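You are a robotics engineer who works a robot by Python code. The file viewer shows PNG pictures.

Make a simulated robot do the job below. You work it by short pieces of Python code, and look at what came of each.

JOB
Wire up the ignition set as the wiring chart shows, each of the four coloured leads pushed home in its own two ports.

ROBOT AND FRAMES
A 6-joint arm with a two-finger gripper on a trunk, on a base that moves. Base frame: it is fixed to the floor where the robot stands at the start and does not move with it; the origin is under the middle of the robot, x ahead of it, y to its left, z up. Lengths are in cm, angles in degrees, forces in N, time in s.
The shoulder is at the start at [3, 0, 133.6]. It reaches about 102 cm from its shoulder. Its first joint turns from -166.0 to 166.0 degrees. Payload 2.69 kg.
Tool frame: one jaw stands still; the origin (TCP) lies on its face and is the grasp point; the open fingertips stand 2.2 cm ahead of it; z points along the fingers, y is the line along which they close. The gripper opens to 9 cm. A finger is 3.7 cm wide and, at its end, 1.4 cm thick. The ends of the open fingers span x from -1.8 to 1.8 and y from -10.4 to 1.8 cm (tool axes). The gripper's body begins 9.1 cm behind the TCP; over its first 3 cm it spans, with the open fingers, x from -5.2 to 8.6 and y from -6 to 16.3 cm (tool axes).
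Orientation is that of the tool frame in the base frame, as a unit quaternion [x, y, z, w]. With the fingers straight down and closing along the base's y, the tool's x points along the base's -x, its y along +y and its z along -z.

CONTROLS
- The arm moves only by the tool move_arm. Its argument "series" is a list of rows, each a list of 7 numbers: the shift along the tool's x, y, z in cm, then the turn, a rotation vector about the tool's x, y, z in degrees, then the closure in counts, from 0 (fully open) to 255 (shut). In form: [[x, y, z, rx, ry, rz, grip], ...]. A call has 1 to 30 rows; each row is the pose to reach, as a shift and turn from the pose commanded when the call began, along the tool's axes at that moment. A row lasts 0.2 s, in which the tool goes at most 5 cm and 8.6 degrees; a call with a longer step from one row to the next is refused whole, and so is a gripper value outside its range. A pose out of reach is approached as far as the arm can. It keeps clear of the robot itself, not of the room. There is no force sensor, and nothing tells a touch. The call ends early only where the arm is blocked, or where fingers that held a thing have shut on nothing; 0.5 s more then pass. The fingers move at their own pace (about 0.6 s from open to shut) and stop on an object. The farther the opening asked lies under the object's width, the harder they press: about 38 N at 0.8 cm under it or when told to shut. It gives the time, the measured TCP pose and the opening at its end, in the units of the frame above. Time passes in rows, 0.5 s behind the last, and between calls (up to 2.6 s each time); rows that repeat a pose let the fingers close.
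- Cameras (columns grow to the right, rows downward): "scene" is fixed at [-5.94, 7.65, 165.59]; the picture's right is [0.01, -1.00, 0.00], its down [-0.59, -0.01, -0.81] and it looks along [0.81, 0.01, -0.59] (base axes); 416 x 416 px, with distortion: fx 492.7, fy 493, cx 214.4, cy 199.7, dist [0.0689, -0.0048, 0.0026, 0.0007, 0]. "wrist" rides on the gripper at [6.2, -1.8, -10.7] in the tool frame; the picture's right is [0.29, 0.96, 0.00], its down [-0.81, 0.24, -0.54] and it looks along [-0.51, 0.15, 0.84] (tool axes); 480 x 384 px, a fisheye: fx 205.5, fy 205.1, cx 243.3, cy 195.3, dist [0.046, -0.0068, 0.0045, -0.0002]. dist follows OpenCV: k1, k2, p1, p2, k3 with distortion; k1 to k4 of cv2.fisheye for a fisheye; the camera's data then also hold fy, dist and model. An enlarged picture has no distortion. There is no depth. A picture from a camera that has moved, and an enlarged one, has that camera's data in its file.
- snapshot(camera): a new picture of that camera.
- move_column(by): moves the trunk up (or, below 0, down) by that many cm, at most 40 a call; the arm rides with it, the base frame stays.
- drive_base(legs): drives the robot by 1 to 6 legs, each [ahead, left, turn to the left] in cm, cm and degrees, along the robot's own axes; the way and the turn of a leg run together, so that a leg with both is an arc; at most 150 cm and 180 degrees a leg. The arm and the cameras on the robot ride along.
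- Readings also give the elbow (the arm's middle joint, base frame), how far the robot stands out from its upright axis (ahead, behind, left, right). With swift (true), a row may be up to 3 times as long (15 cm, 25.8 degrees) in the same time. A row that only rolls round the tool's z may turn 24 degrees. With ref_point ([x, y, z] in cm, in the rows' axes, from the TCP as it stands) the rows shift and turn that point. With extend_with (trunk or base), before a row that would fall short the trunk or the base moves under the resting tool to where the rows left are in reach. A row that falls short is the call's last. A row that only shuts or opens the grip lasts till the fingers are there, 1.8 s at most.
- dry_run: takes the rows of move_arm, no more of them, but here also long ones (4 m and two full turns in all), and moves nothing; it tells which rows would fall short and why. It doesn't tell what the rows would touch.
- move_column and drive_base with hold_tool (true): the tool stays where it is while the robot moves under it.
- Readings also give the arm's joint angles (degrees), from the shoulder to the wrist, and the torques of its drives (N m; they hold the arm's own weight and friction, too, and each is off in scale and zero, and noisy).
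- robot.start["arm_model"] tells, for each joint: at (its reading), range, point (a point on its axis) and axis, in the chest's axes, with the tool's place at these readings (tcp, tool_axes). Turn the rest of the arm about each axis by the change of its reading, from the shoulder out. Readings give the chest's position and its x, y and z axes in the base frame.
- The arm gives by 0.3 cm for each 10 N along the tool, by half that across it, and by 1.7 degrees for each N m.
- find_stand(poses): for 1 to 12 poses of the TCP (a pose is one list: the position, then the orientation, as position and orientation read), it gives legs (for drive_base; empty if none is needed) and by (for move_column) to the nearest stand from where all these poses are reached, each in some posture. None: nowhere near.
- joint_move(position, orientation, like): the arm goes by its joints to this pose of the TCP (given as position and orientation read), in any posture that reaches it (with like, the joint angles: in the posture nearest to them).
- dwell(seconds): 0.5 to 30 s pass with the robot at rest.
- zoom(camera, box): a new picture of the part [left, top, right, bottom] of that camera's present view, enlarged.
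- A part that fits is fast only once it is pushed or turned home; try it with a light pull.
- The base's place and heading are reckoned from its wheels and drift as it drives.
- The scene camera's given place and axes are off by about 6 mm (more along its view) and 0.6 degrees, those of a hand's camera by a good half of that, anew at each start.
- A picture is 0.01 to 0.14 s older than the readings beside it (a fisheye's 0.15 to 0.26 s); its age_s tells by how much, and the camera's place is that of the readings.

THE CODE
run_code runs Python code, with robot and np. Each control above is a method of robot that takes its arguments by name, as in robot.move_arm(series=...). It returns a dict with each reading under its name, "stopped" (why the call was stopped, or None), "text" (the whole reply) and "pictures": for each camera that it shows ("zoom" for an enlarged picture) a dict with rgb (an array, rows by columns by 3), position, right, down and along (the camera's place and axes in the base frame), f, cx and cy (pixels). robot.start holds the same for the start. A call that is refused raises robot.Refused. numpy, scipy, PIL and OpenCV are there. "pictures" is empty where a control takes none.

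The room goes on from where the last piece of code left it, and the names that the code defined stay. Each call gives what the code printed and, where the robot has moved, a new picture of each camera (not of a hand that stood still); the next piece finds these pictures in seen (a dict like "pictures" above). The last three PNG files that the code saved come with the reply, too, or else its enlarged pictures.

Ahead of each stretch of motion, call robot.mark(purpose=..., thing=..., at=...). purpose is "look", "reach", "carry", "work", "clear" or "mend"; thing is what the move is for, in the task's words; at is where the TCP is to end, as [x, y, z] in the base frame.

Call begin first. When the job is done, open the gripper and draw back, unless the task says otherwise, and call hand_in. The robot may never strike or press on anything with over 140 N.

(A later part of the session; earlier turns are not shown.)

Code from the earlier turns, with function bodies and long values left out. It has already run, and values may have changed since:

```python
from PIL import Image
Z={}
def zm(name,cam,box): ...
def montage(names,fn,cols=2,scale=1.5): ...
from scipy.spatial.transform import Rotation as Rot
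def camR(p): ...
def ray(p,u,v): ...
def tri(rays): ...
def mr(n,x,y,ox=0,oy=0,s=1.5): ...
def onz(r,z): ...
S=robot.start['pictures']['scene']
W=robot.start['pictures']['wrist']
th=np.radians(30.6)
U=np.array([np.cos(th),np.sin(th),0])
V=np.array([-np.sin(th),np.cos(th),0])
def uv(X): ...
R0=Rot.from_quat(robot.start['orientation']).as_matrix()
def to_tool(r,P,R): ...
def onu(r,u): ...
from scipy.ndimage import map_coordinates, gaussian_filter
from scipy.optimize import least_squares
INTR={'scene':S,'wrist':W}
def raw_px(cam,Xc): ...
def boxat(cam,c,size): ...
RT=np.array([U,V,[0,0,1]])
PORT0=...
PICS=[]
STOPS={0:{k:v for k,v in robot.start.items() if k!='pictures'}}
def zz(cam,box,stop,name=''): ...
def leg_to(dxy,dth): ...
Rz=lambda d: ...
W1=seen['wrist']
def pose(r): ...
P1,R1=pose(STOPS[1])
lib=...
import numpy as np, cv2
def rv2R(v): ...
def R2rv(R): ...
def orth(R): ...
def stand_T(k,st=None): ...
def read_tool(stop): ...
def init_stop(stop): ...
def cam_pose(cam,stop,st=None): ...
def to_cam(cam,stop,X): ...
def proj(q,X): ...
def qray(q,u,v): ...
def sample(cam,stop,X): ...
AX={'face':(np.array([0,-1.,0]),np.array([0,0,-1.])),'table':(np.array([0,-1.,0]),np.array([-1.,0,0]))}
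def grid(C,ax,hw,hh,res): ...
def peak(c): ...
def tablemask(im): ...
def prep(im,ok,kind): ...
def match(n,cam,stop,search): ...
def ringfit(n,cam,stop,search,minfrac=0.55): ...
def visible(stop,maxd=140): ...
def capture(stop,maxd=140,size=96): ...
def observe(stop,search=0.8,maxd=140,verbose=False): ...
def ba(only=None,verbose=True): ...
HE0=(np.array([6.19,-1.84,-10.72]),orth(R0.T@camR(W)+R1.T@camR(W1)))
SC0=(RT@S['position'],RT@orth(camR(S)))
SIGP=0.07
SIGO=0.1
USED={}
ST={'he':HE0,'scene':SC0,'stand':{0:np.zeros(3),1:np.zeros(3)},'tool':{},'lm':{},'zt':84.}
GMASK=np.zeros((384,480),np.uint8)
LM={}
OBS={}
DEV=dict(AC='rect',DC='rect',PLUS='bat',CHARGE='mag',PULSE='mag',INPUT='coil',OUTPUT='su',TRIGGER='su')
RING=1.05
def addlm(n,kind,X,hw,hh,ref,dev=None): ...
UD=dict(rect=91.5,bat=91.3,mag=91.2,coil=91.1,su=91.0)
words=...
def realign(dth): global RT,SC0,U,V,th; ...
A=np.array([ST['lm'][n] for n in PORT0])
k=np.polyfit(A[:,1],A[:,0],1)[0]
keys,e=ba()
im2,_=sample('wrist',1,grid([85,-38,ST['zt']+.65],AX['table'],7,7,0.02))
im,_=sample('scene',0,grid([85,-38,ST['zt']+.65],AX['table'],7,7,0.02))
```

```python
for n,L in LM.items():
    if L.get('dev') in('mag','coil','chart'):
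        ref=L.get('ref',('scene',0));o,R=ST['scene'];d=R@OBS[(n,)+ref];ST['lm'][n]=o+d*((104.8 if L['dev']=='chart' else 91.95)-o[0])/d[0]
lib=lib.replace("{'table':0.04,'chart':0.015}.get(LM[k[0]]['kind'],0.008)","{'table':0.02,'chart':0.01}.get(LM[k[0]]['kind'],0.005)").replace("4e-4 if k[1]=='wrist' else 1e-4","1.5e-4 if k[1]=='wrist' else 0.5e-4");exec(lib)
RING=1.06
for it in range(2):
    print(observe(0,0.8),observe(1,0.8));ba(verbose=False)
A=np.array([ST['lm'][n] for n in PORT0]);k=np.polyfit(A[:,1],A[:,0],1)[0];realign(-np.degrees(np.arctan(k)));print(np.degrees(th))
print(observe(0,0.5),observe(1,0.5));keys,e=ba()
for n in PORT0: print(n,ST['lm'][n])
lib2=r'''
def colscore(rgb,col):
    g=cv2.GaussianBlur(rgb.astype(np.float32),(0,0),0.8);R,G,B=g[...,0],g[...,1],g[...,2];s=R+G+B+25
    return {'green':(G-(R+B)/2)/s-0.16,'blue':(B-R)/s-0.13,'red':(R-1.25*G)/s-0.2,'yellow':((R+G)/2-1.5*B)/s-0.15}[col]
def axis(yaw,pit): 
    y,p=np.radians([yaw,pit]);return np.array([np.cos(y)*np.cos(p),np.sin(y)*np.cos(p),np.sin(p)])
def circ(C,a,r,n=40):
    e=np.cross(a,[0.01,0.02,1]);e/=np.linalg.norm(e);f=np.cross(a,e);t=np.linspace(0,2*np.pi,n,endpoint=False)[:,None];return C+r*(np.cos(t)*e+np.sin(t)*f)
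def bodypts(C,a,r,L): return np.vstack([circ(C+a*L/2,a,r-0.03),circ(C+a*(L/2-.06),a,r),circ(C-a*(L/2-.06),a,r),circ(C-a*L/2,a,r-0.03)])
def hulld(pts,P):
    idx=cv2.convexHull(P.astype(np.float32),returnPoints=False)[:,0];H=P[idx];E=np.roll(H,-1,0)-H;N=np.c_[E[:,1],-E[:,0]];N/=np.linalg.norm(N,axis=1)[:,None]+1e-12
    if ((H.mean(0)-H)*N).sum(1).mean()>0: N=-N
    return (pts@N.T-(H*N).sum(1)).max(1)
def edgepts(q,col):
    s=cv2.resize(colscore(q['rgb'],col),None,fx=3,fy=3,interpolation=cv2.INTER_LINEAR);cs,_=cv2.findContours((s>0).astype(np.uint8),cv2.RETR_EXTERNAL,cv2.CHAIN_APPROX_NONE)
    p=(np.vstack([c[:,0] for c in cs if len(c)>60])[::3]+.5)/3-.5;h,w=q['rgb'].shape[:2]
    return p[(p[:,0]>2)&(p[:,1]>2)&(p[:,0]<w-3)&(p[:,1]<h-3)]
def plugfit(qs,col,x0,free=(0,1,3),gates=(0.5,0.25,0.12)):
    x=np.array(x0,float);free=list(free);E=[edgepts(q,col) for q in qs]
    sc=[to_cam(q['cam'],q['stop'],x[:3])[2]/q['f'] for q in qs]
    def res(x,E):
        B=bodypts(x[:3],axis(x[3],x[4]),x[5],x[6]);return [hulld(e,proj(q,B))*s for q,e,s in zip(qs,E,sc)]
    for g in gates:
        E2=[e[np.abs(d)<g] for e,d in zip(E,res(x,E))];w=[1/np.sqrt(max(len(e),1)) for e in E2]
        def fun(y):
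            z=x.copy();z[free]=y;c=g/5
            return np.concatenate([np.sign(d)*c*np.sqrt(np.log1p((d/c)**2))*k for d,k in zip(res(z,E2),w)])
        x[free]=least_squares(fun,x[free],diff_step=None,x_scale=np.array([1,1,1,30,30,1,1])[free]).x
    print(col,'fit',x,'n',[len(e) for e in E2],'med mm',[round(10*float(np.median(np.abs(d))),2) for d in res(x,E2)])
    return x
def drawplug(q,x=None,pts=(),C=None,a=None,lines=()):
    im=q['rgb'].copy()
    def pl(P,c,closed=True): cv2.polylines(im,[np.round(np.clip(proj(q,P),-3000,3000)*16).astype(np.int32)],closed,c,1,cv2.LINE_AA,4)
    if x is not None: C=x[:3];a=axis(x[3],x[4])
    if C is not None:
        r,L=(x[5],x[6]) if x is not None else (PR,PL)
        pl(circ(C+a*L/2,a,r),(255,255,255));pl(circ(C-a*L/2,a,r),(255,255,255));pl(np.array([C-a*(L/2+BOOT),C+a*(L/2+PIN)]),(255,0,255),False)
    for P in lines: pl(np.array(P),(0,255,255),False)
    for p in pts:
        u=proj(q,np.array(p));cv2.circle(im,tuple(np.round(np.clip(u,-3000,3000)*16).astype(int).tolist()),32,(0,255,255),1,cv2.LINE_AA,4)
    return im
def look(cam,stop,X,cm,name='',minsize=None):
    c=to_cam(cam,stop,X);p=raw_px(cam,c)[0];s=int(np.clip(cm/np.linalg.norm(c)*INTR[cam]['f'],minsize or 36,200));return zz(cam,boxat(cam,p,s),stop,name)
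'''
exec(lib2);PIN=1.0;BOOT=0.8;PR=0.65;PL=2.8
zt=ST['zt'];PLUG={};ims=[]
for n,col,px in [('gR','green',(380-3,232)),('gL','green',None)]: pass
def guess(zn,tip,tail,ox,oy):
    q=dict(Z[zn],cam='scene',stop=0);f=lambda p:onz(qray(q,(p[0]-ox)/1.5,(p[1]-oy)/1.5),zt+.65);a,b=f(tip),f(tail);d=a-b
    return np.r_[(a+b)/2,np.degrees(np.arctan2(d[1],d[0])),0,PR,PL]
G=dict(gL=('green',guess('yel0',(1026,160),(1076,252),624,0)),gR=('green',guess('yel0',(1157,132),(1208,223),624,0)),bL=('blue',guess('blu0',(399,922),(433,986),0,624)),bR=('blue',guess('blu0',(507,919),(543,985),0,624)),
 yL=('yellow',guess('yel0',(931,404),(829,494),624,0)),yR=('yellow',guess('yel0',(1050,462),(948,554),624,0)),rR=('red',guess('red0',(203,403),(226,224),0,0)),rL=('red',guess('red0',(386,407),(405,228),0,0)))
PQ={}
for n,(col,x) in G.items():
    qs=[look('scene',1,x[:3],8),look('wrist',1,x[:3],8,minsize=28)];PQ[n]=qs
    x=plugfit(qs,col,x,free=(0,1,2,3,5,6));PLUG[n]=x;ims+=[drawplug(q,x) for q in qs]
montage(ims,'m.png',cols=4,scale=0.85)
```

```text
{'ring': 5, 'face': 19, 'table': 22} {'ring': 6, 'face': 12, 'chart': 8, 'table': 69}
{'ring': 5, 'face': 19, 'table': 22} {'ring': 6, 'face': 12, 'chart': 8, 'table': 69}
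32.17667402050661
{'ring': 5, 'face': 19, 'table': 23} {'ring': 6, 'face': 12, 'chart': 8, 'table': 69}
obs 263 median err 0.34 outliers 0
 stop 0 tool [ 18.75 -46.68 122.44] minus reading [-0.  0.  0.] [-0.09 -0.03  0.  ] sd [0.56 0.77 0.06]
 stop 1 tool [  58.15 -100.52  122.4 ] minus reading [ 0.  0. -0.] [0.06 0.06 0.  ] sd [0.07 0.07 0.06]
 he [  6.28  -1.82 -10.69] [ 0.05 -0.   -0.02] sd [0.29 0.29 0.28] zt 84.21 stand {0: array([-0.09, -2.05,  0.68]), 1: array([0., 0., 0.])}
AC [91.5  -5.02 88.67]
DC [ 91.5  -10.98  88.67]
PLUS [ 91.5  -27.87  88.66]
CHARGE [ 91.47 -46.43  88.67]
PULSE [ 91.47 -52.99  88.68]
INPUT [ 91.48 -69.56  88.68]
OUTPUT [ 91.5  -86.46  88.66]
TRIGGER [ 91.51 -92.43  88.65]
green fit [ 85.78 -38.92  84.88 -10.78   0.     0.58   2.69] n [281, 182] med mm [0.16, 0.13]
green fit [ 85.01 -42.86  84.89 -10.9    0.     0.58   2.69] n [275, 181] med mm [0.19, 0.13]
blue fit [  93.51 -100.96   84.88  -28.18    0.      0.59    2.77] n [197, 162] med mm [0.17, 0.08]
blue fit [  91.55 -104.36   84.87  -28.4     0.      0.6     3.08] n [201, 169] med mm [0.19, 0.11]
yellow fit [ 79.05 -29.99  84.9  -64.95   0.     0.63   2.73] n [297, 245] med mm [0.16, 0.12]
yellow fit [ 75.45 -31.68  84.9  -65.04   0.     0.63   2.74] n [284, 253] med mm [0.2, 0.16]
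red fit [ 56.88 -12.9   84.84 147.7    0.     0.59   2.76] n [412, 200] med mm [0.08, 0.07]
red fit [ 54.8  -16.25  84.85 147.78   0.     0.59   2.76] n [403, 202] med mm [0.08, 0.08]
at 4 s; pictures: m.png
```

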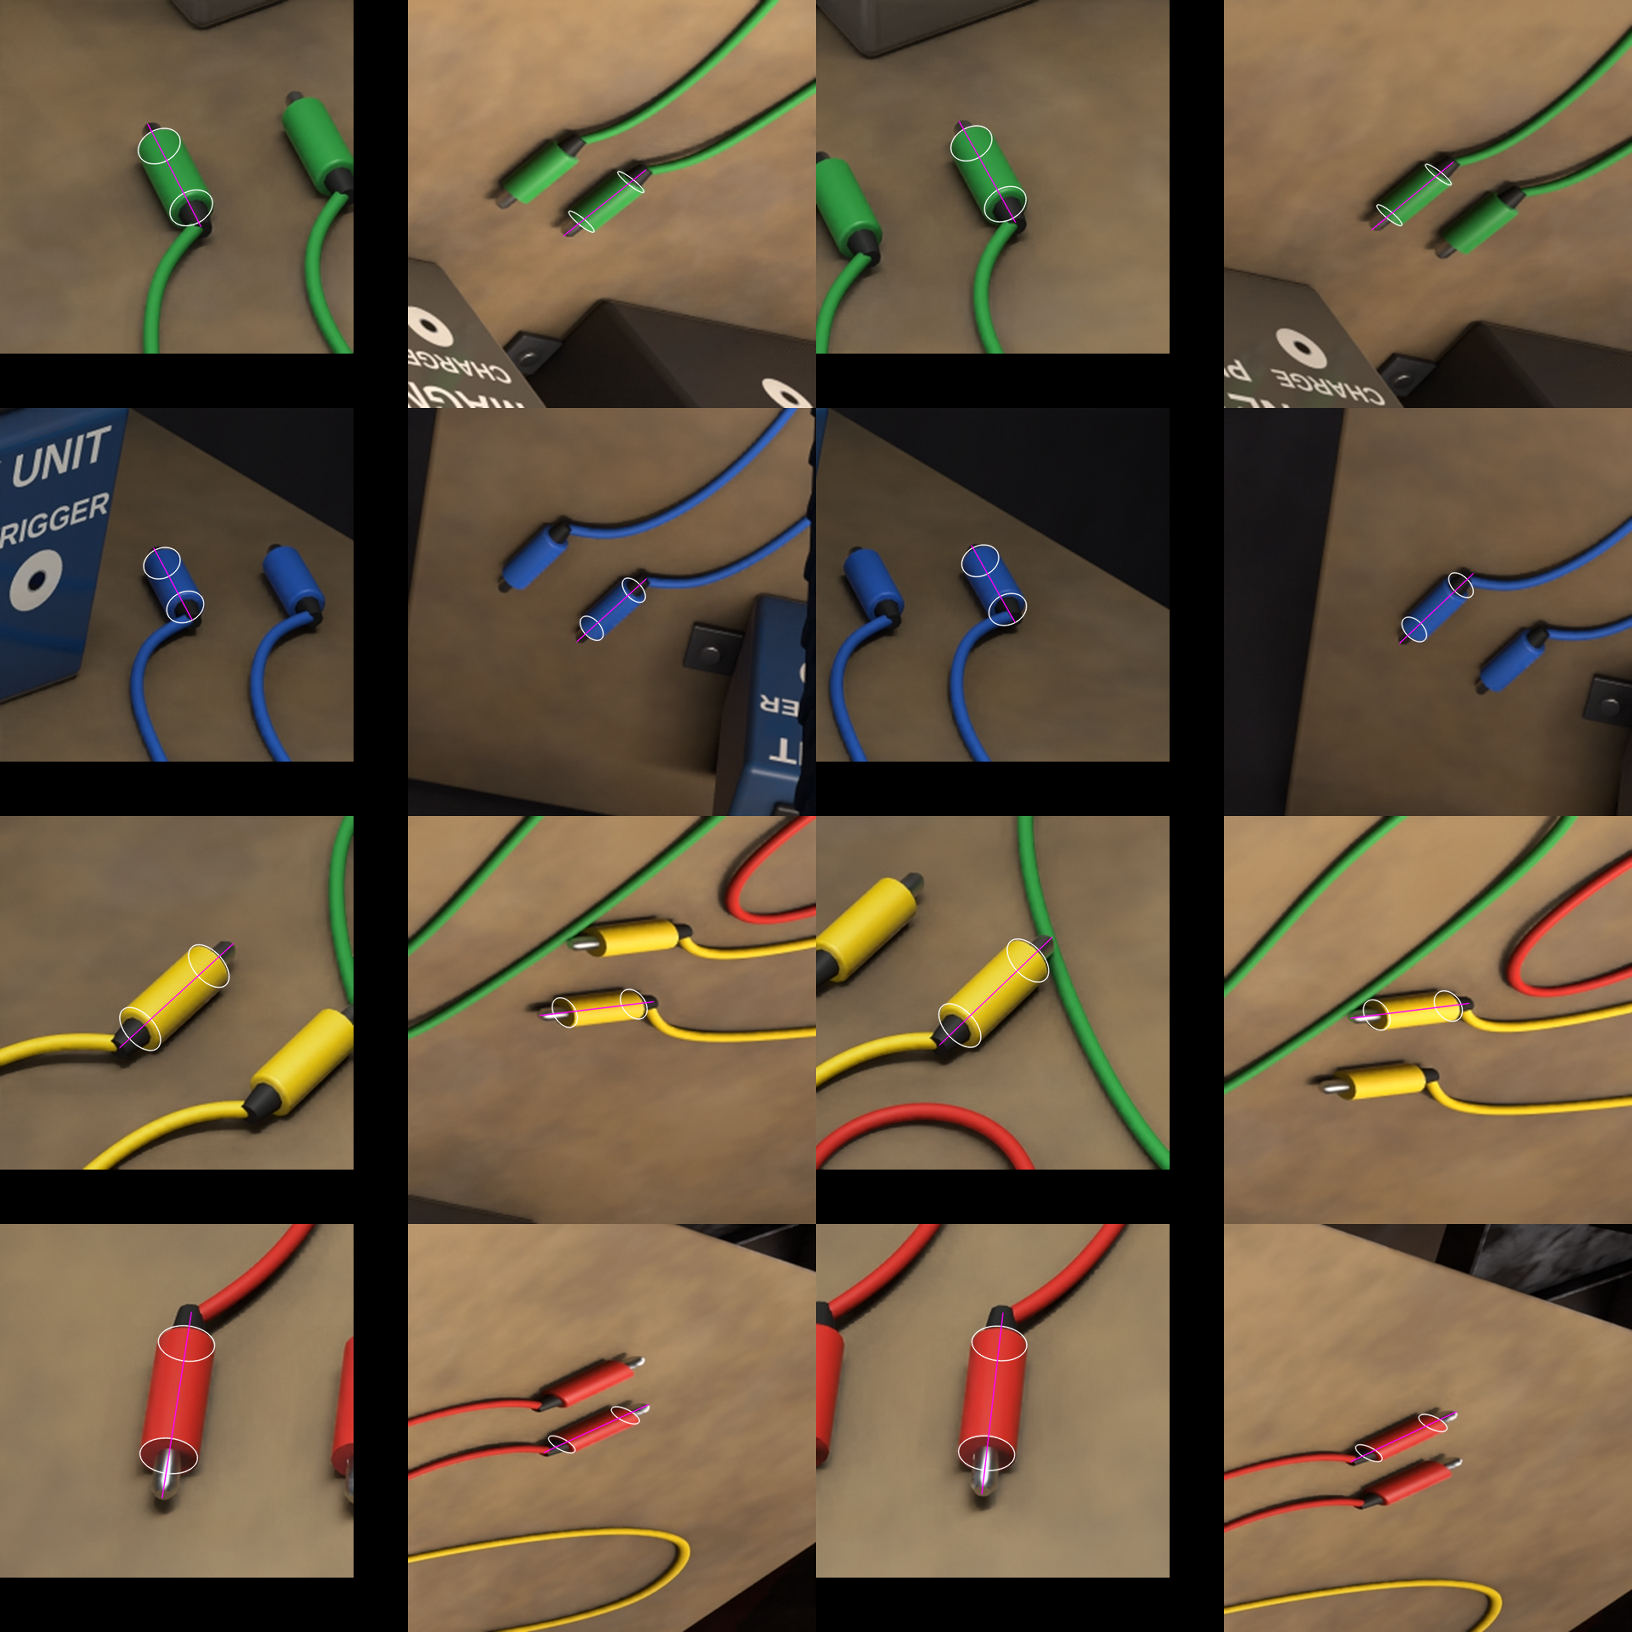

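```python
lib3=r'''
from scipy.interpolate import CubicSpline
ROLL=8.
def Rtool(yaw,roll=None,pitch=0.):
    roll=ROLL if roll is None else roll
    return Rz(yaw)@Rot.from_euler('y',-pitch,degrees=True).as_matrix()@Rot.from_euler('x',roll,degrees=True).as_matrix()@np.diag([-1.,1,-1])
def ypr(R):
    a=Rot.from_matrix(R@np.diag([-1.,1,-1])).as_euler('ZYX',degrees=True);return np.array([a[0],a[2],-a[1]])
def gcount(op): return int(round(np.clip(255*(1-op/9),0,255)))
def w2b(X):
    t,Q=stand_T(STAND);return [round(float(a),2) for a in RT.T@Q.T@(np.asarray(X)-t)]
def bez(pts,n=400):
    from scipy.special import comb
    pts=np.array(pts,float);k=len(pts)-1;t=np.linspace(0,1,n)[:,None];return sum(comb(k,i)*t**i*(1-t)**(k-i)*pts[i] for i in range(k+1))
def rounded(pts,rad):
    pts=[np.array(p,float) for p in pts];out=[pts[0][None]]
    for i in range(1,len(pts)-1):
        a,b,c=pts[i-1:i+2];la,lc=np.linalg.norm(a-b),np.linalg.norm(c-b)
        ra=min(rad,la*(0.85 if i==1 else 0.5));rc=min(rad,lc*(0.85 if i==len(pts)-2 else 0.5))
        out.append(bez([b+(a-b)*ra/la,b,b+(c-b)*rc/lc],60))
    return np.vstack(out+[pts[-1][None]])
def sstep(x): x=np.clip(x,0,1);return x*x*(3-2*x)
def path(via,A1,g1=None,rad=8,rot=(0,1),gr=(0,1),vmax=4.2,wmax=8.,nmin=3,start=None,g0=None):
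    P0,R0=start or CMD;g0=GRIP if g0 is None else g0;g1=g0 if g1 is None else g1
    C=rounded([P0]+list(via),rad);s=np.r_[0,np.cumsum(np.linalg.norm(np.diff(C,axis=0),axis=1)+1e-9)];s/=s[-1];A0=ypr(R0);A1=np.array(A1,float)
    for n in range(nmin,90):
        t=(np.arange(n)+.5)/n;ra=max(0.15,min(0.5,3.5/n));v=np.sin(np.pi/2*np.clip(np.minimum(t,1-t)/ra,0,1));f=np.r_[0,np.cumsum(v)/v.sum()]
        P=np.c_[tuple(np.interp(f,s,C[:,i]) for i in range(3))]
        x=np.clip((f-rot[0])/(rot[1]-rot[0]),0,1);A=A0+(A1-A0)*(0.7*x+0.3*sstep(x))[:,None]
        if np.linalg.norm(np.diff(P,axis=0),axis=1).max()<=vmax and np.linalg.norm(np.diff(A,axis=0),axis=1).max()<=wmax: break
    g=g0+(g1-g0)*np.clip((f-gr[0])/(gr[1]-gr[0]),0,1)
    return [(P[i],Rtool(*A[i]),int(round(g[i]))) for i in range(1,n+1)]
def rows_of(L):
    P0,R0=CMD;return [[round(float(a),4) for a in np.r_[R0.T@(P-P0),np.degrees(R2rv(R0.T@R))]]+[int(g)] for P,R,g in L]
def newstop(r):
    global STOP
    STOP=max(STOPS)+1;d={k:v for k,v in r.items() if k!='pictures'};w=r['pictures'].get('wrist') or robot.snapshot(camera='wrist')['pictures']['wrist']
    d.update(stand=STAND,campos=w['position'],camR=camR(w),cmd=CMD);STOPS[STOP]=d;init_stop(STOP)
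    P,R=ST['tool'][STOP];print('stop',STOP,'t',r['clock'],'stopped',r['stopped'],'open',r['opening'],'read',P,ypr(R),'read-cmd',P-CMD[0],ypr(R)-ypr(CMD[1]));print('  q',r['joint angles'],'tau',r['joint torques'],'chest',r['chest position'])
def go(L):
    global CMD,GRIP
    assert len(L)<=30,len(L)
    r=robot.move_arm(series=rows_of(L));CMD=(L[-1][0],L[-1][1]);GRIP=L[-1][2];newstop(r)
    if r['stopped']: print(r['text'])
    return r
def locate(full=True,maxd=60,search=0.9):
    capture(STOP,maxd);c=observe(STOP,search,maxd);ba(only=STOP,verbose=False);c=observe(STOP,0.4,maxd);print(c)
    ba(only=None if full else STOP);P,R=ST['tool'][STOP];print('true',P,ypr(R),'true-cmd',P-CMD[0],ypr(R)-ypr(CMD[1]))
def T(X,stop=None):
    P,R=ST['tool'][STOP if stop is None else stop];return np.asarray(X,float)@R.T+P
def Tinv(X,stop=None):
    P,R=ST['tool'][STOP if stop is None else stop];return (np.asarray(X,float)-P)@R
'''
exec(lib3);PR=0.6;PL=2.75;PIN=0.95;STAND=1;GRIP=0;CMD=ST['tool'][1]
x=PLUG['gR'];Rg=Rtool(x[3]);Pg=x[:3]-Rg@[-1.18,-0.95,1.7];Ph=Pg+[0,0,3.0]
robot.mark(purpose='reach',thing='green lead, first plug',at=w2b(Pg))
r=robot.move_column(by=-15);CMD=(CMD[0]-[0,0,15],CMD[1]);newstop(r);CMD=ST['tool'][STOP]
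locate(maxd=120)
L=path([Ph+[-2,-2,6],Ph],[x[3],ROLL,0],gcount(2.5),rot=(0,0.9),gr=(0.2,0.8));print(len(L));print(robot.dry_run(series=rows_of(L))['text'])
montage([PICS[-1]['rgb']],'m.png',cols=1,scale=0.3)
```

```text
stop 2 t 6.4 stopped None open 8.98 read [  58.23 -100.5   107.47] [-1.81  0.09 -0.12] read-cmd [0.08 0.02 0.07] [-0.03 -0.01  0.04]
  q [37.9, 18.9, 0.0, 117.1, 0.0, 44.0, -37.9] tau [-0.47, -14.17, -2.12, -6.97, -0.14, -0.08, -0.47] chest [54.92, -49.68, 118.56]
{'ring': 6, 'face': 16, 'chart': 4, 'table': 42}
obs 331 median err 0.37 outliers 0
 stop 0 tool [ 18.36 -45.89 122.41] minus reading [-0.   -0.   -0.02] [-0.05 -0.03  0.  ] sd [0.4  0.41 0.06]
 stop 1 tool [  58.23 -100.57  122.39] minus reading [ 0.08 -0.05 -0.01] [ 0.09  0.09 -0.  ] sd [0.05 0.05 0.05]
 stop 2 tool [  58.16 -100.45  107.5 ] minus reading [-0.08  0.05  0.03] [-0.06 -0.05  0.  ] sd [0.05 0.05 0.07]
 he [  6.2   -1.89 -10.64] [ 0.09 -0.03 -0.  ] sd [0.28 0.28 0.28] zt 83.48 stand {0: array([-0.46, -1.24,  0.67]), 1: array([0., 0., 0.])}
true [  58.16 -100.45  107.5 ] [-1.81  0.03 -0.07] true-cmd [-0.08  0.05  0.03] [ 0.   -0.06  0.05]
19
every row is in reach
at 6 s; pictures: scene, wrist, m.png
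```

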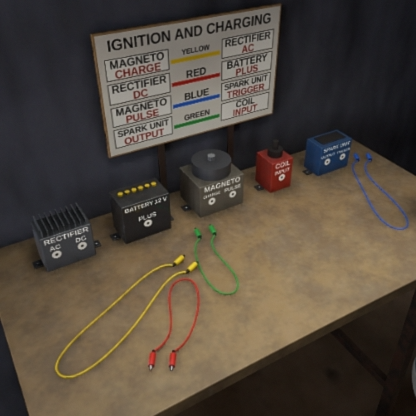

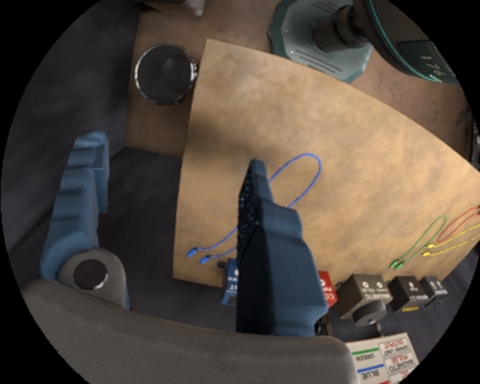

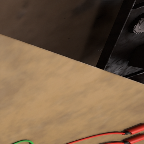

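```python
def refit(n):
    col=G[n][0];q=PQ[n][0];x=PLUG[n].copy()
    if n in PRAY: x[:3]=onz(qray(q,*PRAY[n]),ST['zt']+.66)
    else: x[:3]=onz(qray(q,208,208),ST['zt']+.66)
    x[5]=PR;x[6]=PL;x=plugfit(PQ[n],col,x,free=(0,1,2,3));PLUG[n]=x;PRAY[n]=proj(q,x[:3]);return x
PRAY={}
for n in PLUG: refit(n)
for n in PORT0: print(n,ST['lm'][n])
CMD=ST['tool'][STOP]
x=PLUG['gR'];assert abs(x[0]-85)<1.5 and abs(x[1]+42.5)<1.5
Rg=Rtool(x[3]);Pg=x[:3]-Rg@[-1.18,-0.95,1.7];Ph=Pg+[0,0,3.2]
robot.mark(purpose='reach',thing='green lead, first plug',at=w2b(Pg))
go(path([Ph+[-2,-2,6],Ph],[x[3],ROLL,0],gcount(2.5),rot=(0,0.9),gr=(0.2,0.8)))
locate(search=1.2)
a=look('scene',STOP,T([0,4,-7]),32);b=look('scene',STOP,T([0,-1,1]),12);c=zz('wrist',[170,110,300,240],STOP)
montage([a['rgb'],b['rgb'],c['rgb']],'m.png',cols=3,scale=1.25)
```

```text
green fit [ 86.41 -38.2   84.14 -11.24   0.     0.6    2.75] n [280, 176] med mm [0.11, 0.21]
green fit [ 85.63 -42.2   84.14 -11.33   0.     0.6    2.75] n [275, 173] med mm [0.11, 0.2]
blue fit [  94.24 -101.1    84.16  -28.27    0.      0.6     2.75] n [197, 163] med mm [0.14, 0.06]
blue fit [  92.38 -104.62   84.17  -27.85    0.      0.6     2.75] n [194, 165] med mm [0.15, 0.06]
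yellow fit [ 79.58 -29.16  84.23 -64.97   0.     0.6    2.75] n [290, 238] med mm [0.15, 0.28]
yellow fit [ 75.94 -30.87  84.21 -65.3    0.     0.6    2.75] n [280, 248] med mm [0.27, 0.3]
red fit [ 57.13 -11.83  84.12 147.71   0.     0.6    2.75] n [413, 201] med mm [0.09, 0.1]
red fit [ 55.02 -15.22  84.13 147.8    0.     0.6    2.75] n [406, 204] med mm [0.08, 0.08]
AC [92.21 -3.85 88.  ]
DC [92.22 -9.89 88.  ]
PLUS [ 92.21 -27.    87.99]
CHARGE [ 92.19 -45.83  87.99]
PULSE [ 92.19 -52.47  88.  ]
INPUT [ 92.18 -69.27  88.  ]
OUTPUT [ 92.2  -86.38  87.99]
TRIGGER [ 92.21 -92.44  87.98]
stop 3 t 11.4 stopped None open 2.49 read [ 84.66 -41.22  89.31] [-11.25   7.92   0.18] read-cmd [0.05 0.05 0.15] [ 0.08 -0.08  0.18]
  q [-25.5, 58.5, 0.0, 75.6, 9.6, 41.5, 28.0] tau [-0.65, -24.55, -1.9, -8.73, -0.09, -0.05, -0.43] chest [54.98, -49.27, 118.39]
{'ring': 4, 'face': 15, 'table': 14}
obs 364 median err 0.38 outliers 0
 stop 0 tool [ 18.7  -46.29 122.4 ] minus reading [-0.    0.   -0.04] [-0.05 -0.02  0.  ] sd [0.14 0.16 0.05]
 stop 1 tool [  58.23 -100.58  122.36] minus reading [ 0.08 -0.05 -0.04] [0.1  0.09 0.  ] sd [0.05 0.05 0.04]
 stop 2 tool [  58.16 -100.45  107.58] minus reading [-0.08  0.05  0.11] [-0.05 -0.06  0.01] sd [0.05 0.05 0.04]
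 stop 3 tool [ 84.66 -41.22  89.29] minus reading [ 0.    0.01 -0.03] [-0.02  0.02 -0.01] sd [0.07 0.07 0.05]
 he [  6.26  -1.9  -10.67] [ 0.1  -0.02  0.05] sd [0.27 0.25 0.27] zt 83.83 stand {0: array([-0.13, -1.65,  0.67]), 1: array([0., 0., 0.])}
true [ 84.66 -41.22  89.29] [-11.26   7.89   0.17] true-cmd [0.05 0.06 0.13] [ 0.07 -0.11  0.17]
at 11 s; pictures: scene, wrist, m.png
```

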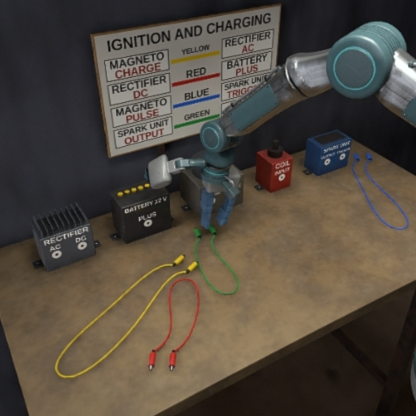

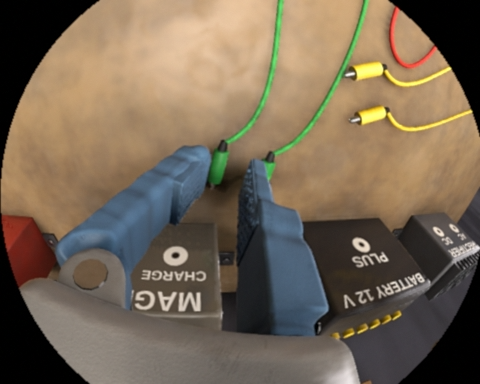

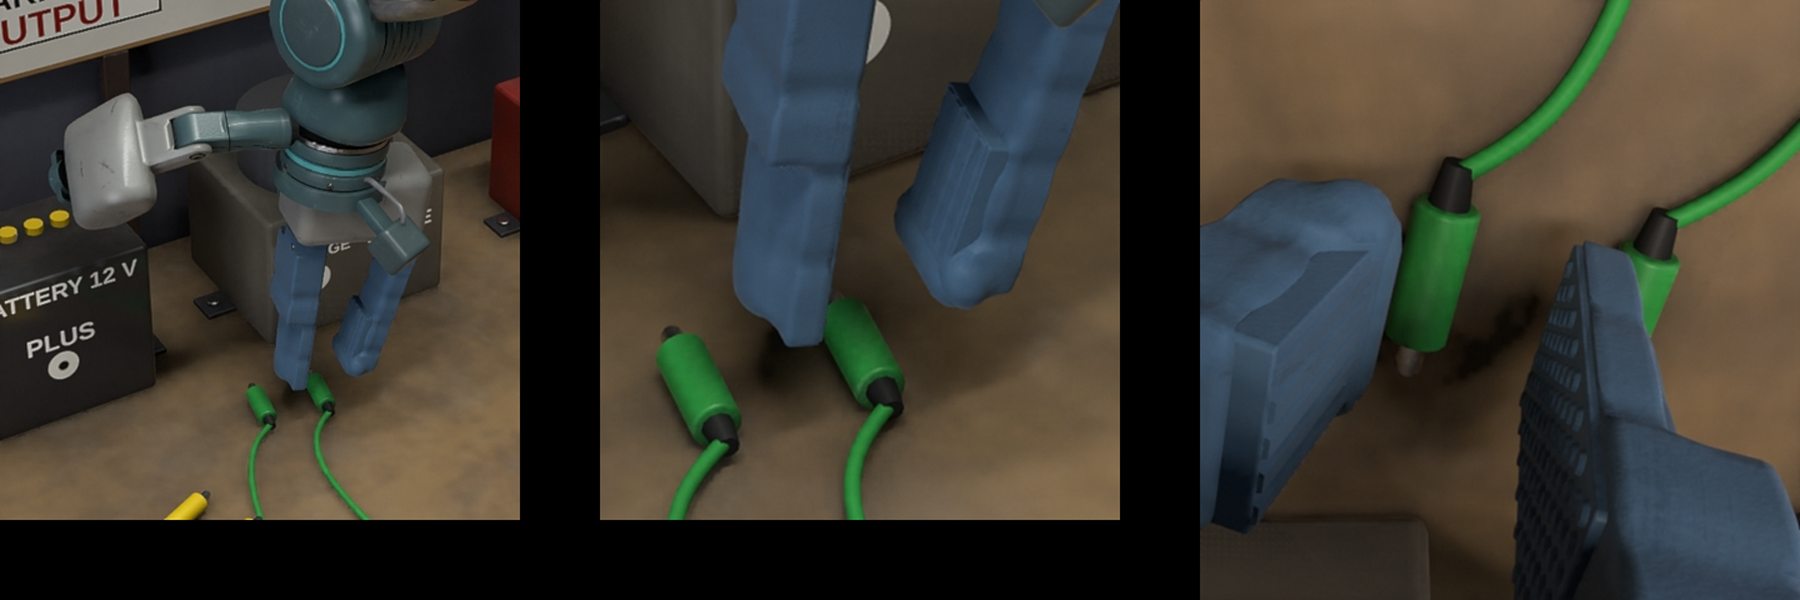

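```python
for n in PLUG: refit(n)
qa=look('scene',STOP,T([0,-1.3,0]),8.5);qb=zz('wrist',[165,125,285,245],STOP)
def br(im,g=0.65): return (255*np.clip((im/255.)**g*1.1,0,1)).astype(np.uint8)
def big(q,s,g=0.7):
    im=cv2.resize(br(q['rgb'],g),None,fx=s,fy=s,interpolation=cv2.INTER_CUBIC);return dict(q,rgb=im,f=q['f']*s,cx=(q['cx']+.5)*s-.5,cy=(q['cy']+.5)*s-.5)
A_=big(qa,2.25);B_=big(qb,1.95)
montage([A_['rgb'],B_['rgb']],'m.png',scale=1)
ls=[T([[1.8,0,-4],[1.8,0,2.2],[-1.8,0,2.2],[-1.8,0,-4]]),T([[1.8,0,0],[-1.8,0,0]])]
montage([drawplug(A_,lines=ls),drawplug(B_,lines=ls)],'m2.png',scale=1)
```

```text
green fit [ 86.15 -38.69  84.48 -11.32   0.     0.6    2.75] n [282, 173] med mm [0.08, 0.22]
green fit [ 85.37 -42.66  84.48 -11.4    0.     0.6    2.75] n [276, 169] med mm [0.08, 0.25]
blue fit [  93.88 -101.15   84.5   -28.34    0.      0.6     2.75] n [197, 162] med mm [0.15, 0.09]
blue fit [  92.03 -104.65   84.5   -27.94    0.      0.6     2.75] n [195, 165] med mm [0.17, 0.09]
yellow fit [ 79.4  -29.71  84.55 -64.99   0.     0.6    2.75] n [296, 245] med mm [0.15, 0.27]
yellow fit [ 75.77 -31.4   84.54 -65.48   0.     0.6    2.75] n [283, 251] med mm [0.26, 0.27]
red fit [ 57.11 -12.48  84.46 147.68   0.     0.6    2.75] n [412, 201] med mm [0.05, 0.13]
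red fit [ 55.01 -15.85  84.47 147.75   0.     0.6    2.75] n [404, 203] med mm [0.05, 0.12]
at 11 s; pictures: m.png, m2.png
```

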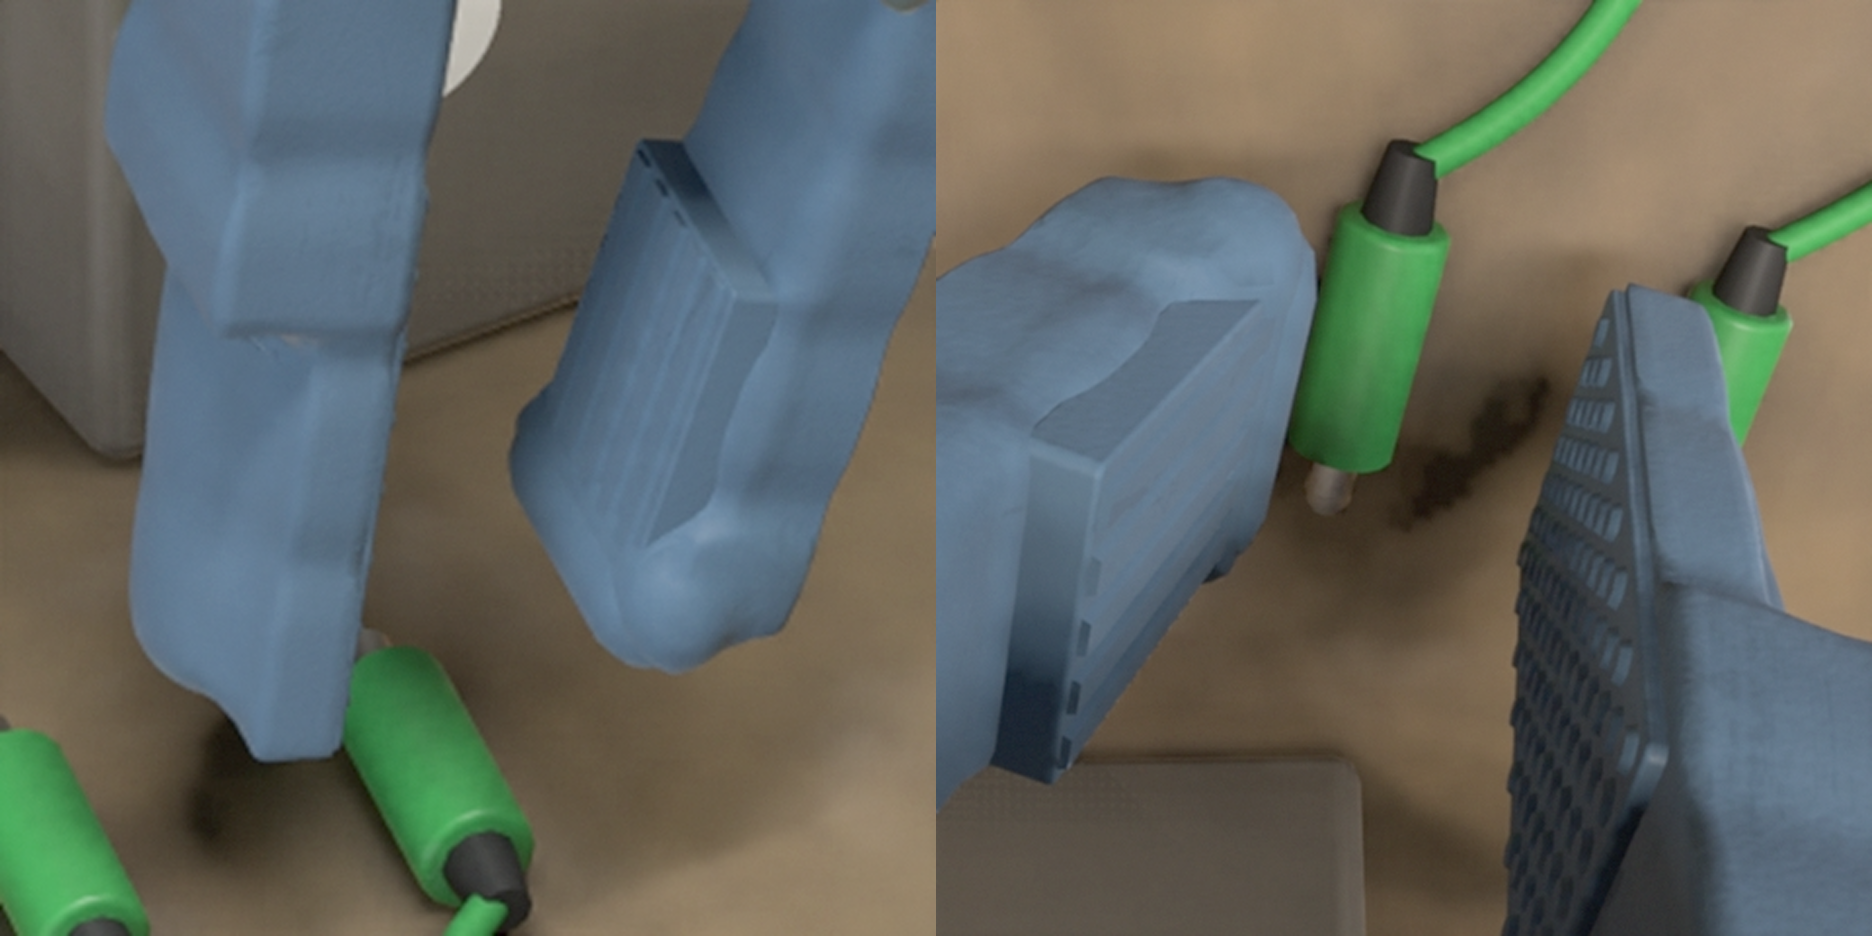

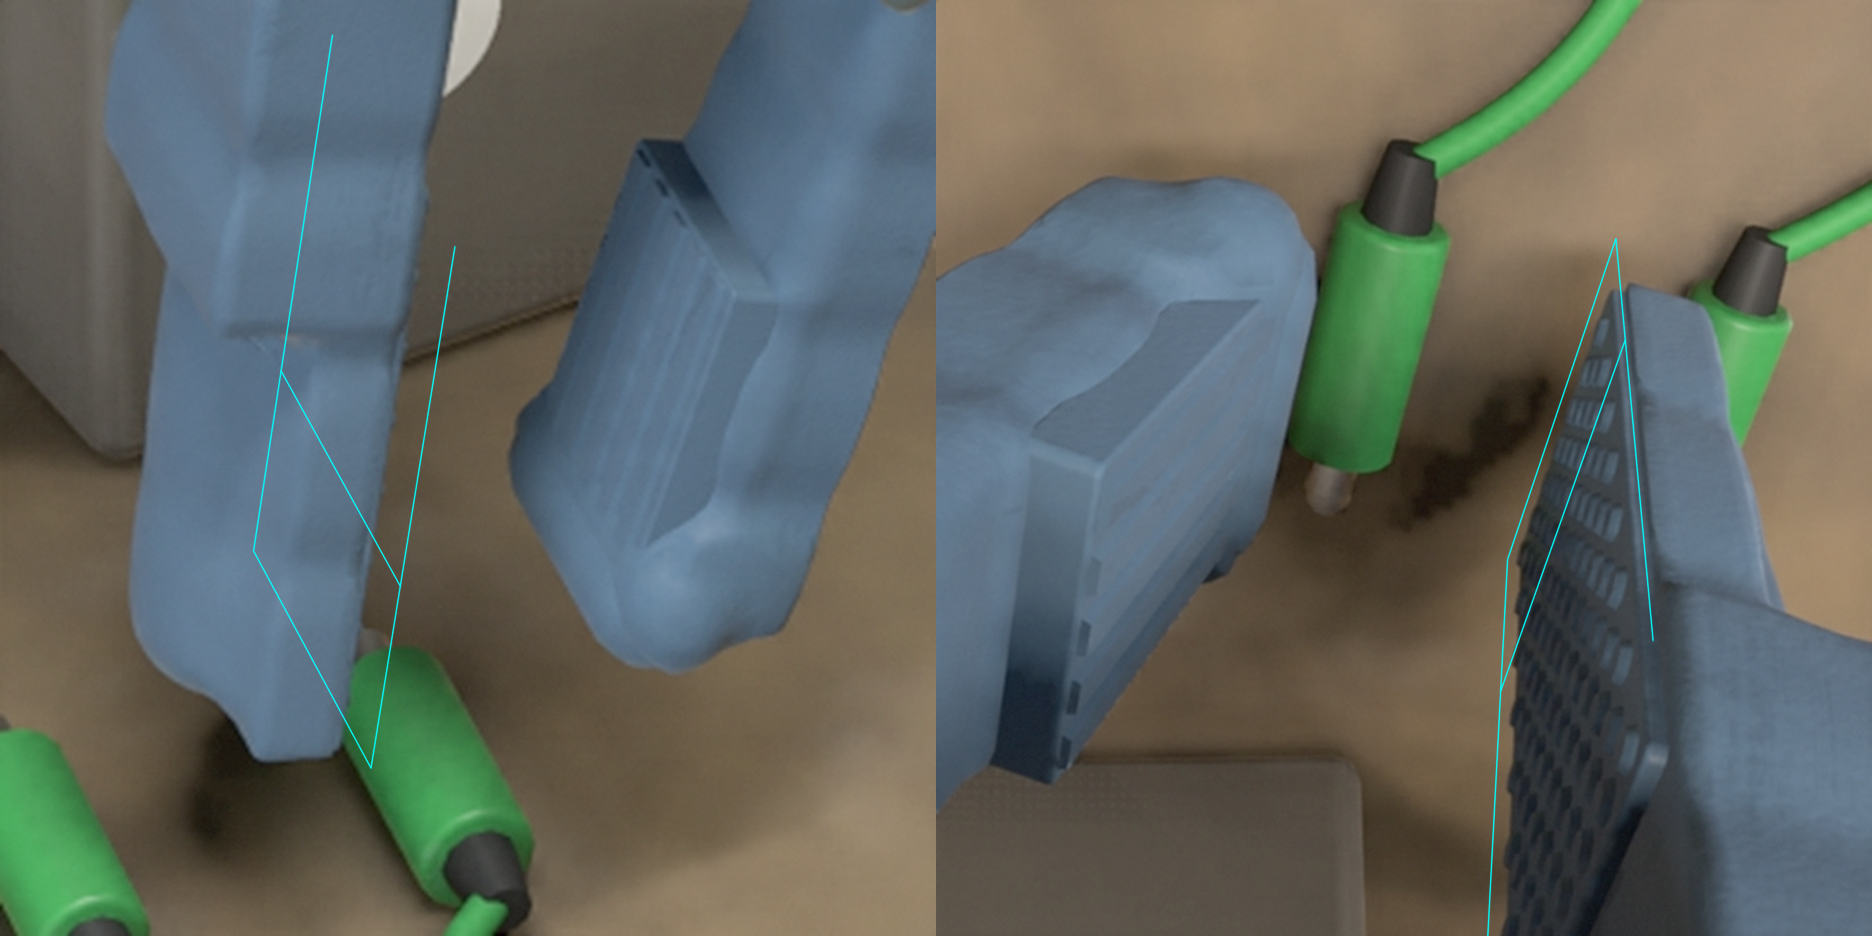

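```python
def tf(a,b):
    X,e=tri([qray(A_,*a),qray(B_,b[0]-936,b[1])]);return Tinv(X),e[0].round(3)
for n,a,b in [('fix tip inner',(335,756),(1630,284)),('fix tip outer',(255,758),(1706,308)),('step inner',(392,335),(1668,585)),
 ('mov pad top rear',(738,292),(1098,464)),('mov pad top front',(641,141),(1055,782)),('mov pad top rear base',(776,304),(1030,435)),('mov pad low rear',(648,546),(1258,301)),
 ('mov tip outer',(780,631),(1108,178)),('mov tip nose',(680,672),(1235,178)),('mov nose inner',(618,655),(1312,252))]: print(n,*tf(a,b))
xg=plugfit([PQ['gR'][0],qb],'green',PLUG['gR'],free=(0,1,2,3,4,5,6),gates=(0.2,0.1));print(Tinv(xg[:3]))
a=axis(xg[3],xg[4])
def along(q,px,C,a):
    X,e=tri([qray(q,*px),(C,a)]);return (X-C)@a,e[0]*2
print('pin tip',along(B_,(1326-936,516),xg[:3],a),'ball centre',along(B_,(1329-936,492),xg[:3],a),'boot end',along(B_,(1411-936,158),xg[:3],a))
print('pin dia',48/B_['f']*to_cam('wrist',STOP,xg[:3]+2*a)[2])
```

```text
fix tip inner [1.41 0.25 2.29] 0.036
fix tip outer [1.37 1.03 2.28] 0.003
step inner [ 1.39  0.32 -2.71] 0.005
mov pad top rear [ 1.21 -3.31 -2.71] 0.003
mov pad top front [-1.46 -3.28 -2.67] 0.019
mov pad top rear base [ 1.14 -3.78 -2.46] 0.005
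mov pad low rear [ 1.16 -2.84  0.31] 0.018
mov tip outer [ 1.38 -4.31  1.36] 0.014
mov tip nose [ 1.55 -3.29  1.63] 0.042
mov nose inner [ 1.2  -2.63  1.55] 0.081
green fit [ 85.37 -42.66  84.46 -11.01   1.58   0.6    2.74] n [271, 311] med mm [0.05, 0.04]
[-0.96 -1.93  4.6 ]
pin tip (np.float64(2.3436529962035455), np.float64(0.025334876468397664)) ball centre (np.float64(2.013010093206997), np.float64(0.0075379717357560725)) boot end (np.float64(-2.1294496329837025), np.float64(0.004333343780896961))
pin dia 0.5673660891704728
at 11 s; pictures: none, as the robot has not moved
```

```python
def tray(q,px):
    o,d=qray(q,*px);P,R=ST['tool'][q['stop']];return R.T@(o-P),R.T@d
def onx(r,x): o,d=r;return o+d*(x-o[0])/d[0]
f2=dict(Z['f2'],cam='wrist',stop=0);h3=dict(Z['h3'],cam='wrist',stop=0)
pa=onx(tray(f2,((1267-720)/1.5,521/1.5)),1.21);pb=onx(tray(f2,((1247-720)/1.5,279/1.5)),1.16);print(pa,pb,np.linalg.norm(pa-pb))
a1=np.array([-3.31,-2.71]);b1=np.array([-2.84,0.31]);cz=lambda p:p[-2]+1j*p[-1]
rr=(cz(pb)-cz(pa))/(cz(b1)-cz(a1));rr/=abs(rr);H=((cz(pa)+cz(pb))/2-rr*(cz(a1)+cz(b1))/2)/(1-rr);print('turn',np.degrees(np.angle(rr)),'hinge',H)
for x_ in(1.5,2,2.5): print(onx(tray(h3,((1125-720)/1.5,160/1.5)),x_))
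for n,q,pxs in [('scene nose line',A_,[(515,490),(560,570),(600,640)]),('wrist nose line',B_,[(1316-936,280),(1295-936,400),(1270-936,510)]),('wrist fixed far edge',B_,[(1518-936,570),(1511-936,715),(1505-936,860)]),('wrist fixed tip',B_,[(1611-936,291),(1527-936,535)]),('scene fixed edge',A_,[(428,205),(404,360),(385,487),(355,660)])]:
    for px in pxs:
        o,d=tray(q,px);print(n,'dy/dz',round(d[1]/d[2],3),[onx((o,d),x_) for x_ in(-1.45,0,1.2)])
qc=look('scene',STOP,T([0,-3.2,0.3]),5,minsize=20);qd=zz('wrist',[160,135,225,200],STOP)
C_=big(qc,2.25,0.9);D_=big(qd,1.95,0.9)
ls=[T([[1.5,y,-1],[1.5,y,2]]) for y in(-5,-4,-3,-2)]+[T([[1.5,-5,z],[1.5,-2,z]]) for z in(-1,0,1,2)]
montage([drawplug(C_,lines=ls),drawplug(D_,lines=ls)],'m.png',scale=1)
```

```text
[ 1.21 -5.36 -5.76] [ 1.16 -8.85 -0.51] 6.307546736162836
turn 42.41926074255781 hinge (-2.600046097070528-7.364158014047506j)
[ 1.5  -4.45 -8.37]
[ 2.   -4.18 -8.61]
[ 2.5  -3.91 -8.85]
scene nose line dy/dz -0.605 [array([-1.45, -2.56,  1.49]), array([ 0.  , -1.88,  0.37]), array([ 1.2 , -1.32, -0.56])]
scene nose line dy/dz -0.605 [array([-1.45, -3.2 ,  2.56]), array([ 0.  , -2.51,  1.42]), array([ 1.2 , -1.94,  0.48])]
scene nose line dy/dz -0.605 [array([-1.45, -3.77,  3.5 ]), array([ 0.  , -3.07,  2.35]), array([ 1.2 , -2.5 ,  1.39])]
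wrist nose line dy/dz -0.047 [array([-1.45, -2.73,  6.94]), array([ 0.  , -2.58,  3.63]), array([ 1.2 , -2.45,  0.88])]
wrist nose line dy/dz -0.043 [array([-1.45, -2.51,  3.71]), array([ 0.  , -2.4 ,  1.01]), array([ 1.2 , -2.3 , -1.23])]
wrist nose line dy/dz -0.042 [array([-1.45, -2.41,  1.45]), array([ 0.  , -2.32, -0.83]), array([ 1.2 , -2.24, -2.72])]
wrist fixed far edge dy/dz 0.159 [array([-1.45,  0.03,  1.5 ]), array([ 0.  , -0.33, -0.79]), array([ 1.2 , -0.63, -2.69])]
wrist fixed far edge dy/dz 0.194 [array([-1.45,  0.02, -0.76]), array([ 0.  , -0.34, -2.62]), array([ 1.2 , -0.64, -4.17])]
wrist fixed far edge dy/dz 0.235 [array([-1.45,  0.02, -2.49]), array([ 0.  , -0.34, -4.03]), array([ 1.2 , -0.64, -5.3 ])]
wrist fixed tip dy/dz 0.157 [array([-1.45,  1.24,  9.36]), array([-0.  ,  0.65,  5.59]), array([1.2 , 0.16, 2.47])]
wrist fixed tip dy/dz 0.156 [array([-1.45,  0.11,  2.18]), array([ 0.  , -0.27, -0.24]), array([ 1.2 , -0.58, -2.24])]
scene fixed edge dy/dz -0.615 [array([-1.45, -1.13, -2.11]), array([-0.  , -0.48, -3.18]), array([ 1.2 ,  0.07, -4.06])]
scene fixed edge dy/dz -0.599 [array([-1.45, -1.14, -0.25]), array([ 0.  , -0.48, -1.35]), array([ 1.2 ,  0.06, -2.25])]
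scene fixed edge dy/dz -0.587 [array([-1.45, -1.15,  1.3 ]), array([ 0.  , -0.5 ,  0.18]), array([ 1.2 ,  0.05, -0.75])]
scene fixed edge dy/dz -0.57 [array([-1.45, -1.13,  3.44]), array([ 0.  , -0.47,  2.28]), array([1.2 , 0.07, 1.33])]
at 11 s; pictures: m.png
```

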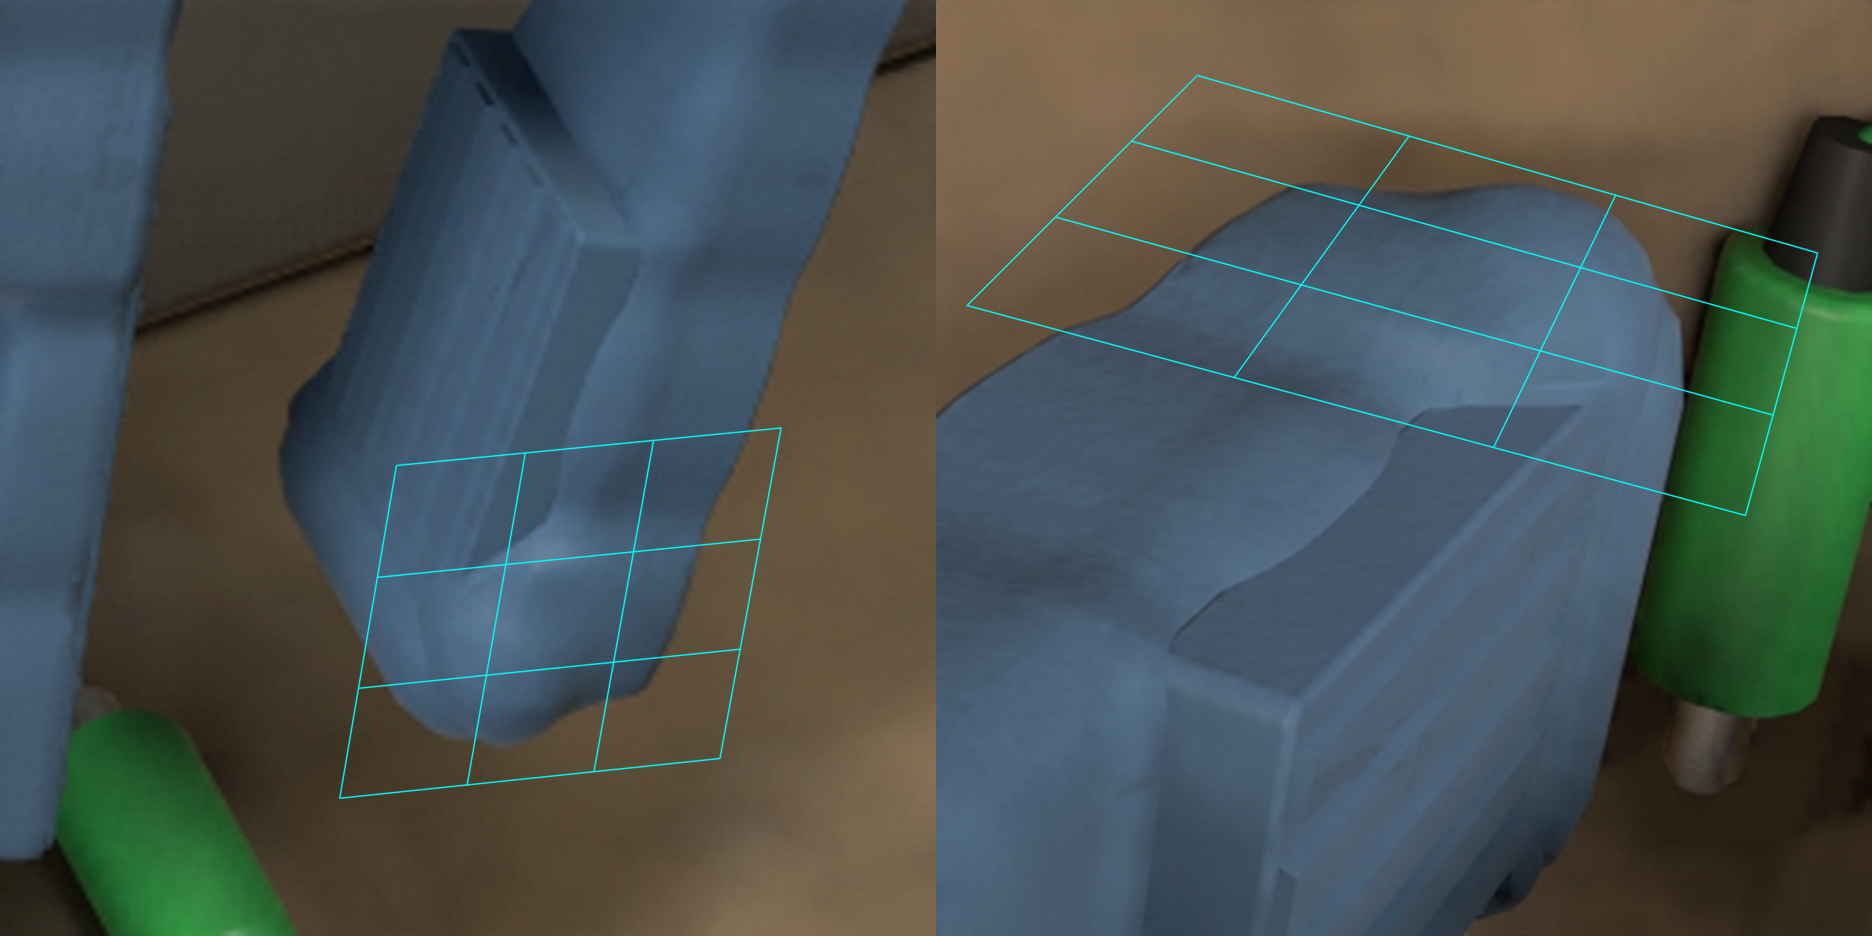

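```python
ROLL=14.;PIN=0.95;BOOT=0.76
def grasp_pose(x,xt=-0.85,yt=-0.78,clear=0.03):
    R=Rtool(x[3]);tip=np.array([0,0.1,2.29]);h=x[2]-(ST['zt']+clear)
    zc=tip[2]+(h-R[2,1]*(yt-tip[1]))/R[2,2];c=np.array([xt,yt,zc]);return x[:3]-R@c,R,c
x=PLUG['gR']=np.r_[xg[:3],-11.1,0,PR,PL];Pg,Rg,c=grasp_pose(x);print(Pg,c)
CMD=ST['tool'][STOP]
robot.mark(purpose='reach',thing='green lead, first plug',at=w2b(Pg))
go(path([Pg-1.6*Rg[:,2],Pg],[x[3],ROLL,0],gcount(1.7),rad=1,rot=(0,0.6),gr=(0,0.7),vmax=1.0))
locate()
def pair(X=None,cm=8,fn='m.png',C=None,a=None,pts=(),lines=(),g=0.8):
    global qa,qb,A_,B_
    qa=look('scene',STOP,T([-1,-0.6,1]) if X is None else X,cm,minsize=24);qb=zz('wrist',[190,130,290,230],STOP);A_=big(qa,1.875,g);B_=big(qb,1.625,g)
    montage([drawplug(q,C=C,a=a,pts=pts,lines=lines) for q in(A_,B_)],fn,scale=1)
pair()
xg=plugfit([qa,qb],'green',x,free=(0,1,2,3),gates=(0.25,0.1));print(Tinv(xg[:3]),'tip height',T([0,0.1,2.29])[2]-ST['zt'])
```

```text
[ 84.61 -42.1   86.05] [-0.85 -0.78  1.44]
stop 4 t 13.0 stopped None open 1.69 read [ 84.46 -42.35  86.09] [-11.21  14.04  -0.04] read-cmd [-0.15 -0.25  0.03] [-0.11  0.04 -0.04]
  q [-22.9, 60.0, 0.0, 79.5, 21.2, 34.6, 15.5] tau [-0.91, -22.93, -1.35, -6.99, 0.02, -0.1, -0.34] chest [54.98, -49.32, 118.39]
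{'ring': 4, 'face': 6, 'table': 5}
obs 379 median err 0.38 outliers 0
 stop 1 tool [  58.23 -100.58  122.36] minus reading [ 0.08 -0.06 -0.05] [ 0.11  0.09 -0.  ] sd [0.05 0.05 0.04]
 stop 2 tool [  58.16 -100.46  107.57] minus reading [-0.08  0.04  0.1 ] [-0.04 -0.05  0.  ] sd [0.05 0.05 0.04]
 stop 3 tool [ 84.65 -41.24  89.26] minus reading [-0.01 -0.02 -0.05] [-0.01  0.03 -0.01] sd [0.05 0.05 0.04]
 stop 4 tool [ 84.48 -42.31  86.14] minus reading [0.01 0.04 0.05] [-0.03 -0.02 -0.  ] sd [0.05 0.05 0.05]
 he [  6.29  -1.78 -10.57] [ 0.11 -0.03  0.05] sd [0.27 0.22 0.26] zt 83.71 stand {0: array([-0.18, -1.65,  0.66]), 1: array([0., 0., 0.])}
true [ 84.48 -42.31  86.14] [-11.21  14.01  -0.01] true-cmd [-0.13 -0.21  0.08] [-0.11  0.01 -0.01]
green fit [ 85.31 -42.58  84.37  -9.43   0.     0.6    2.75] n [101, 229] med mm [0.12, 0.12]
[-0.87 -0.53  1.68] tip height 0.22993907404277536
at 13 s; pictures: scene, wrist, m.png
```

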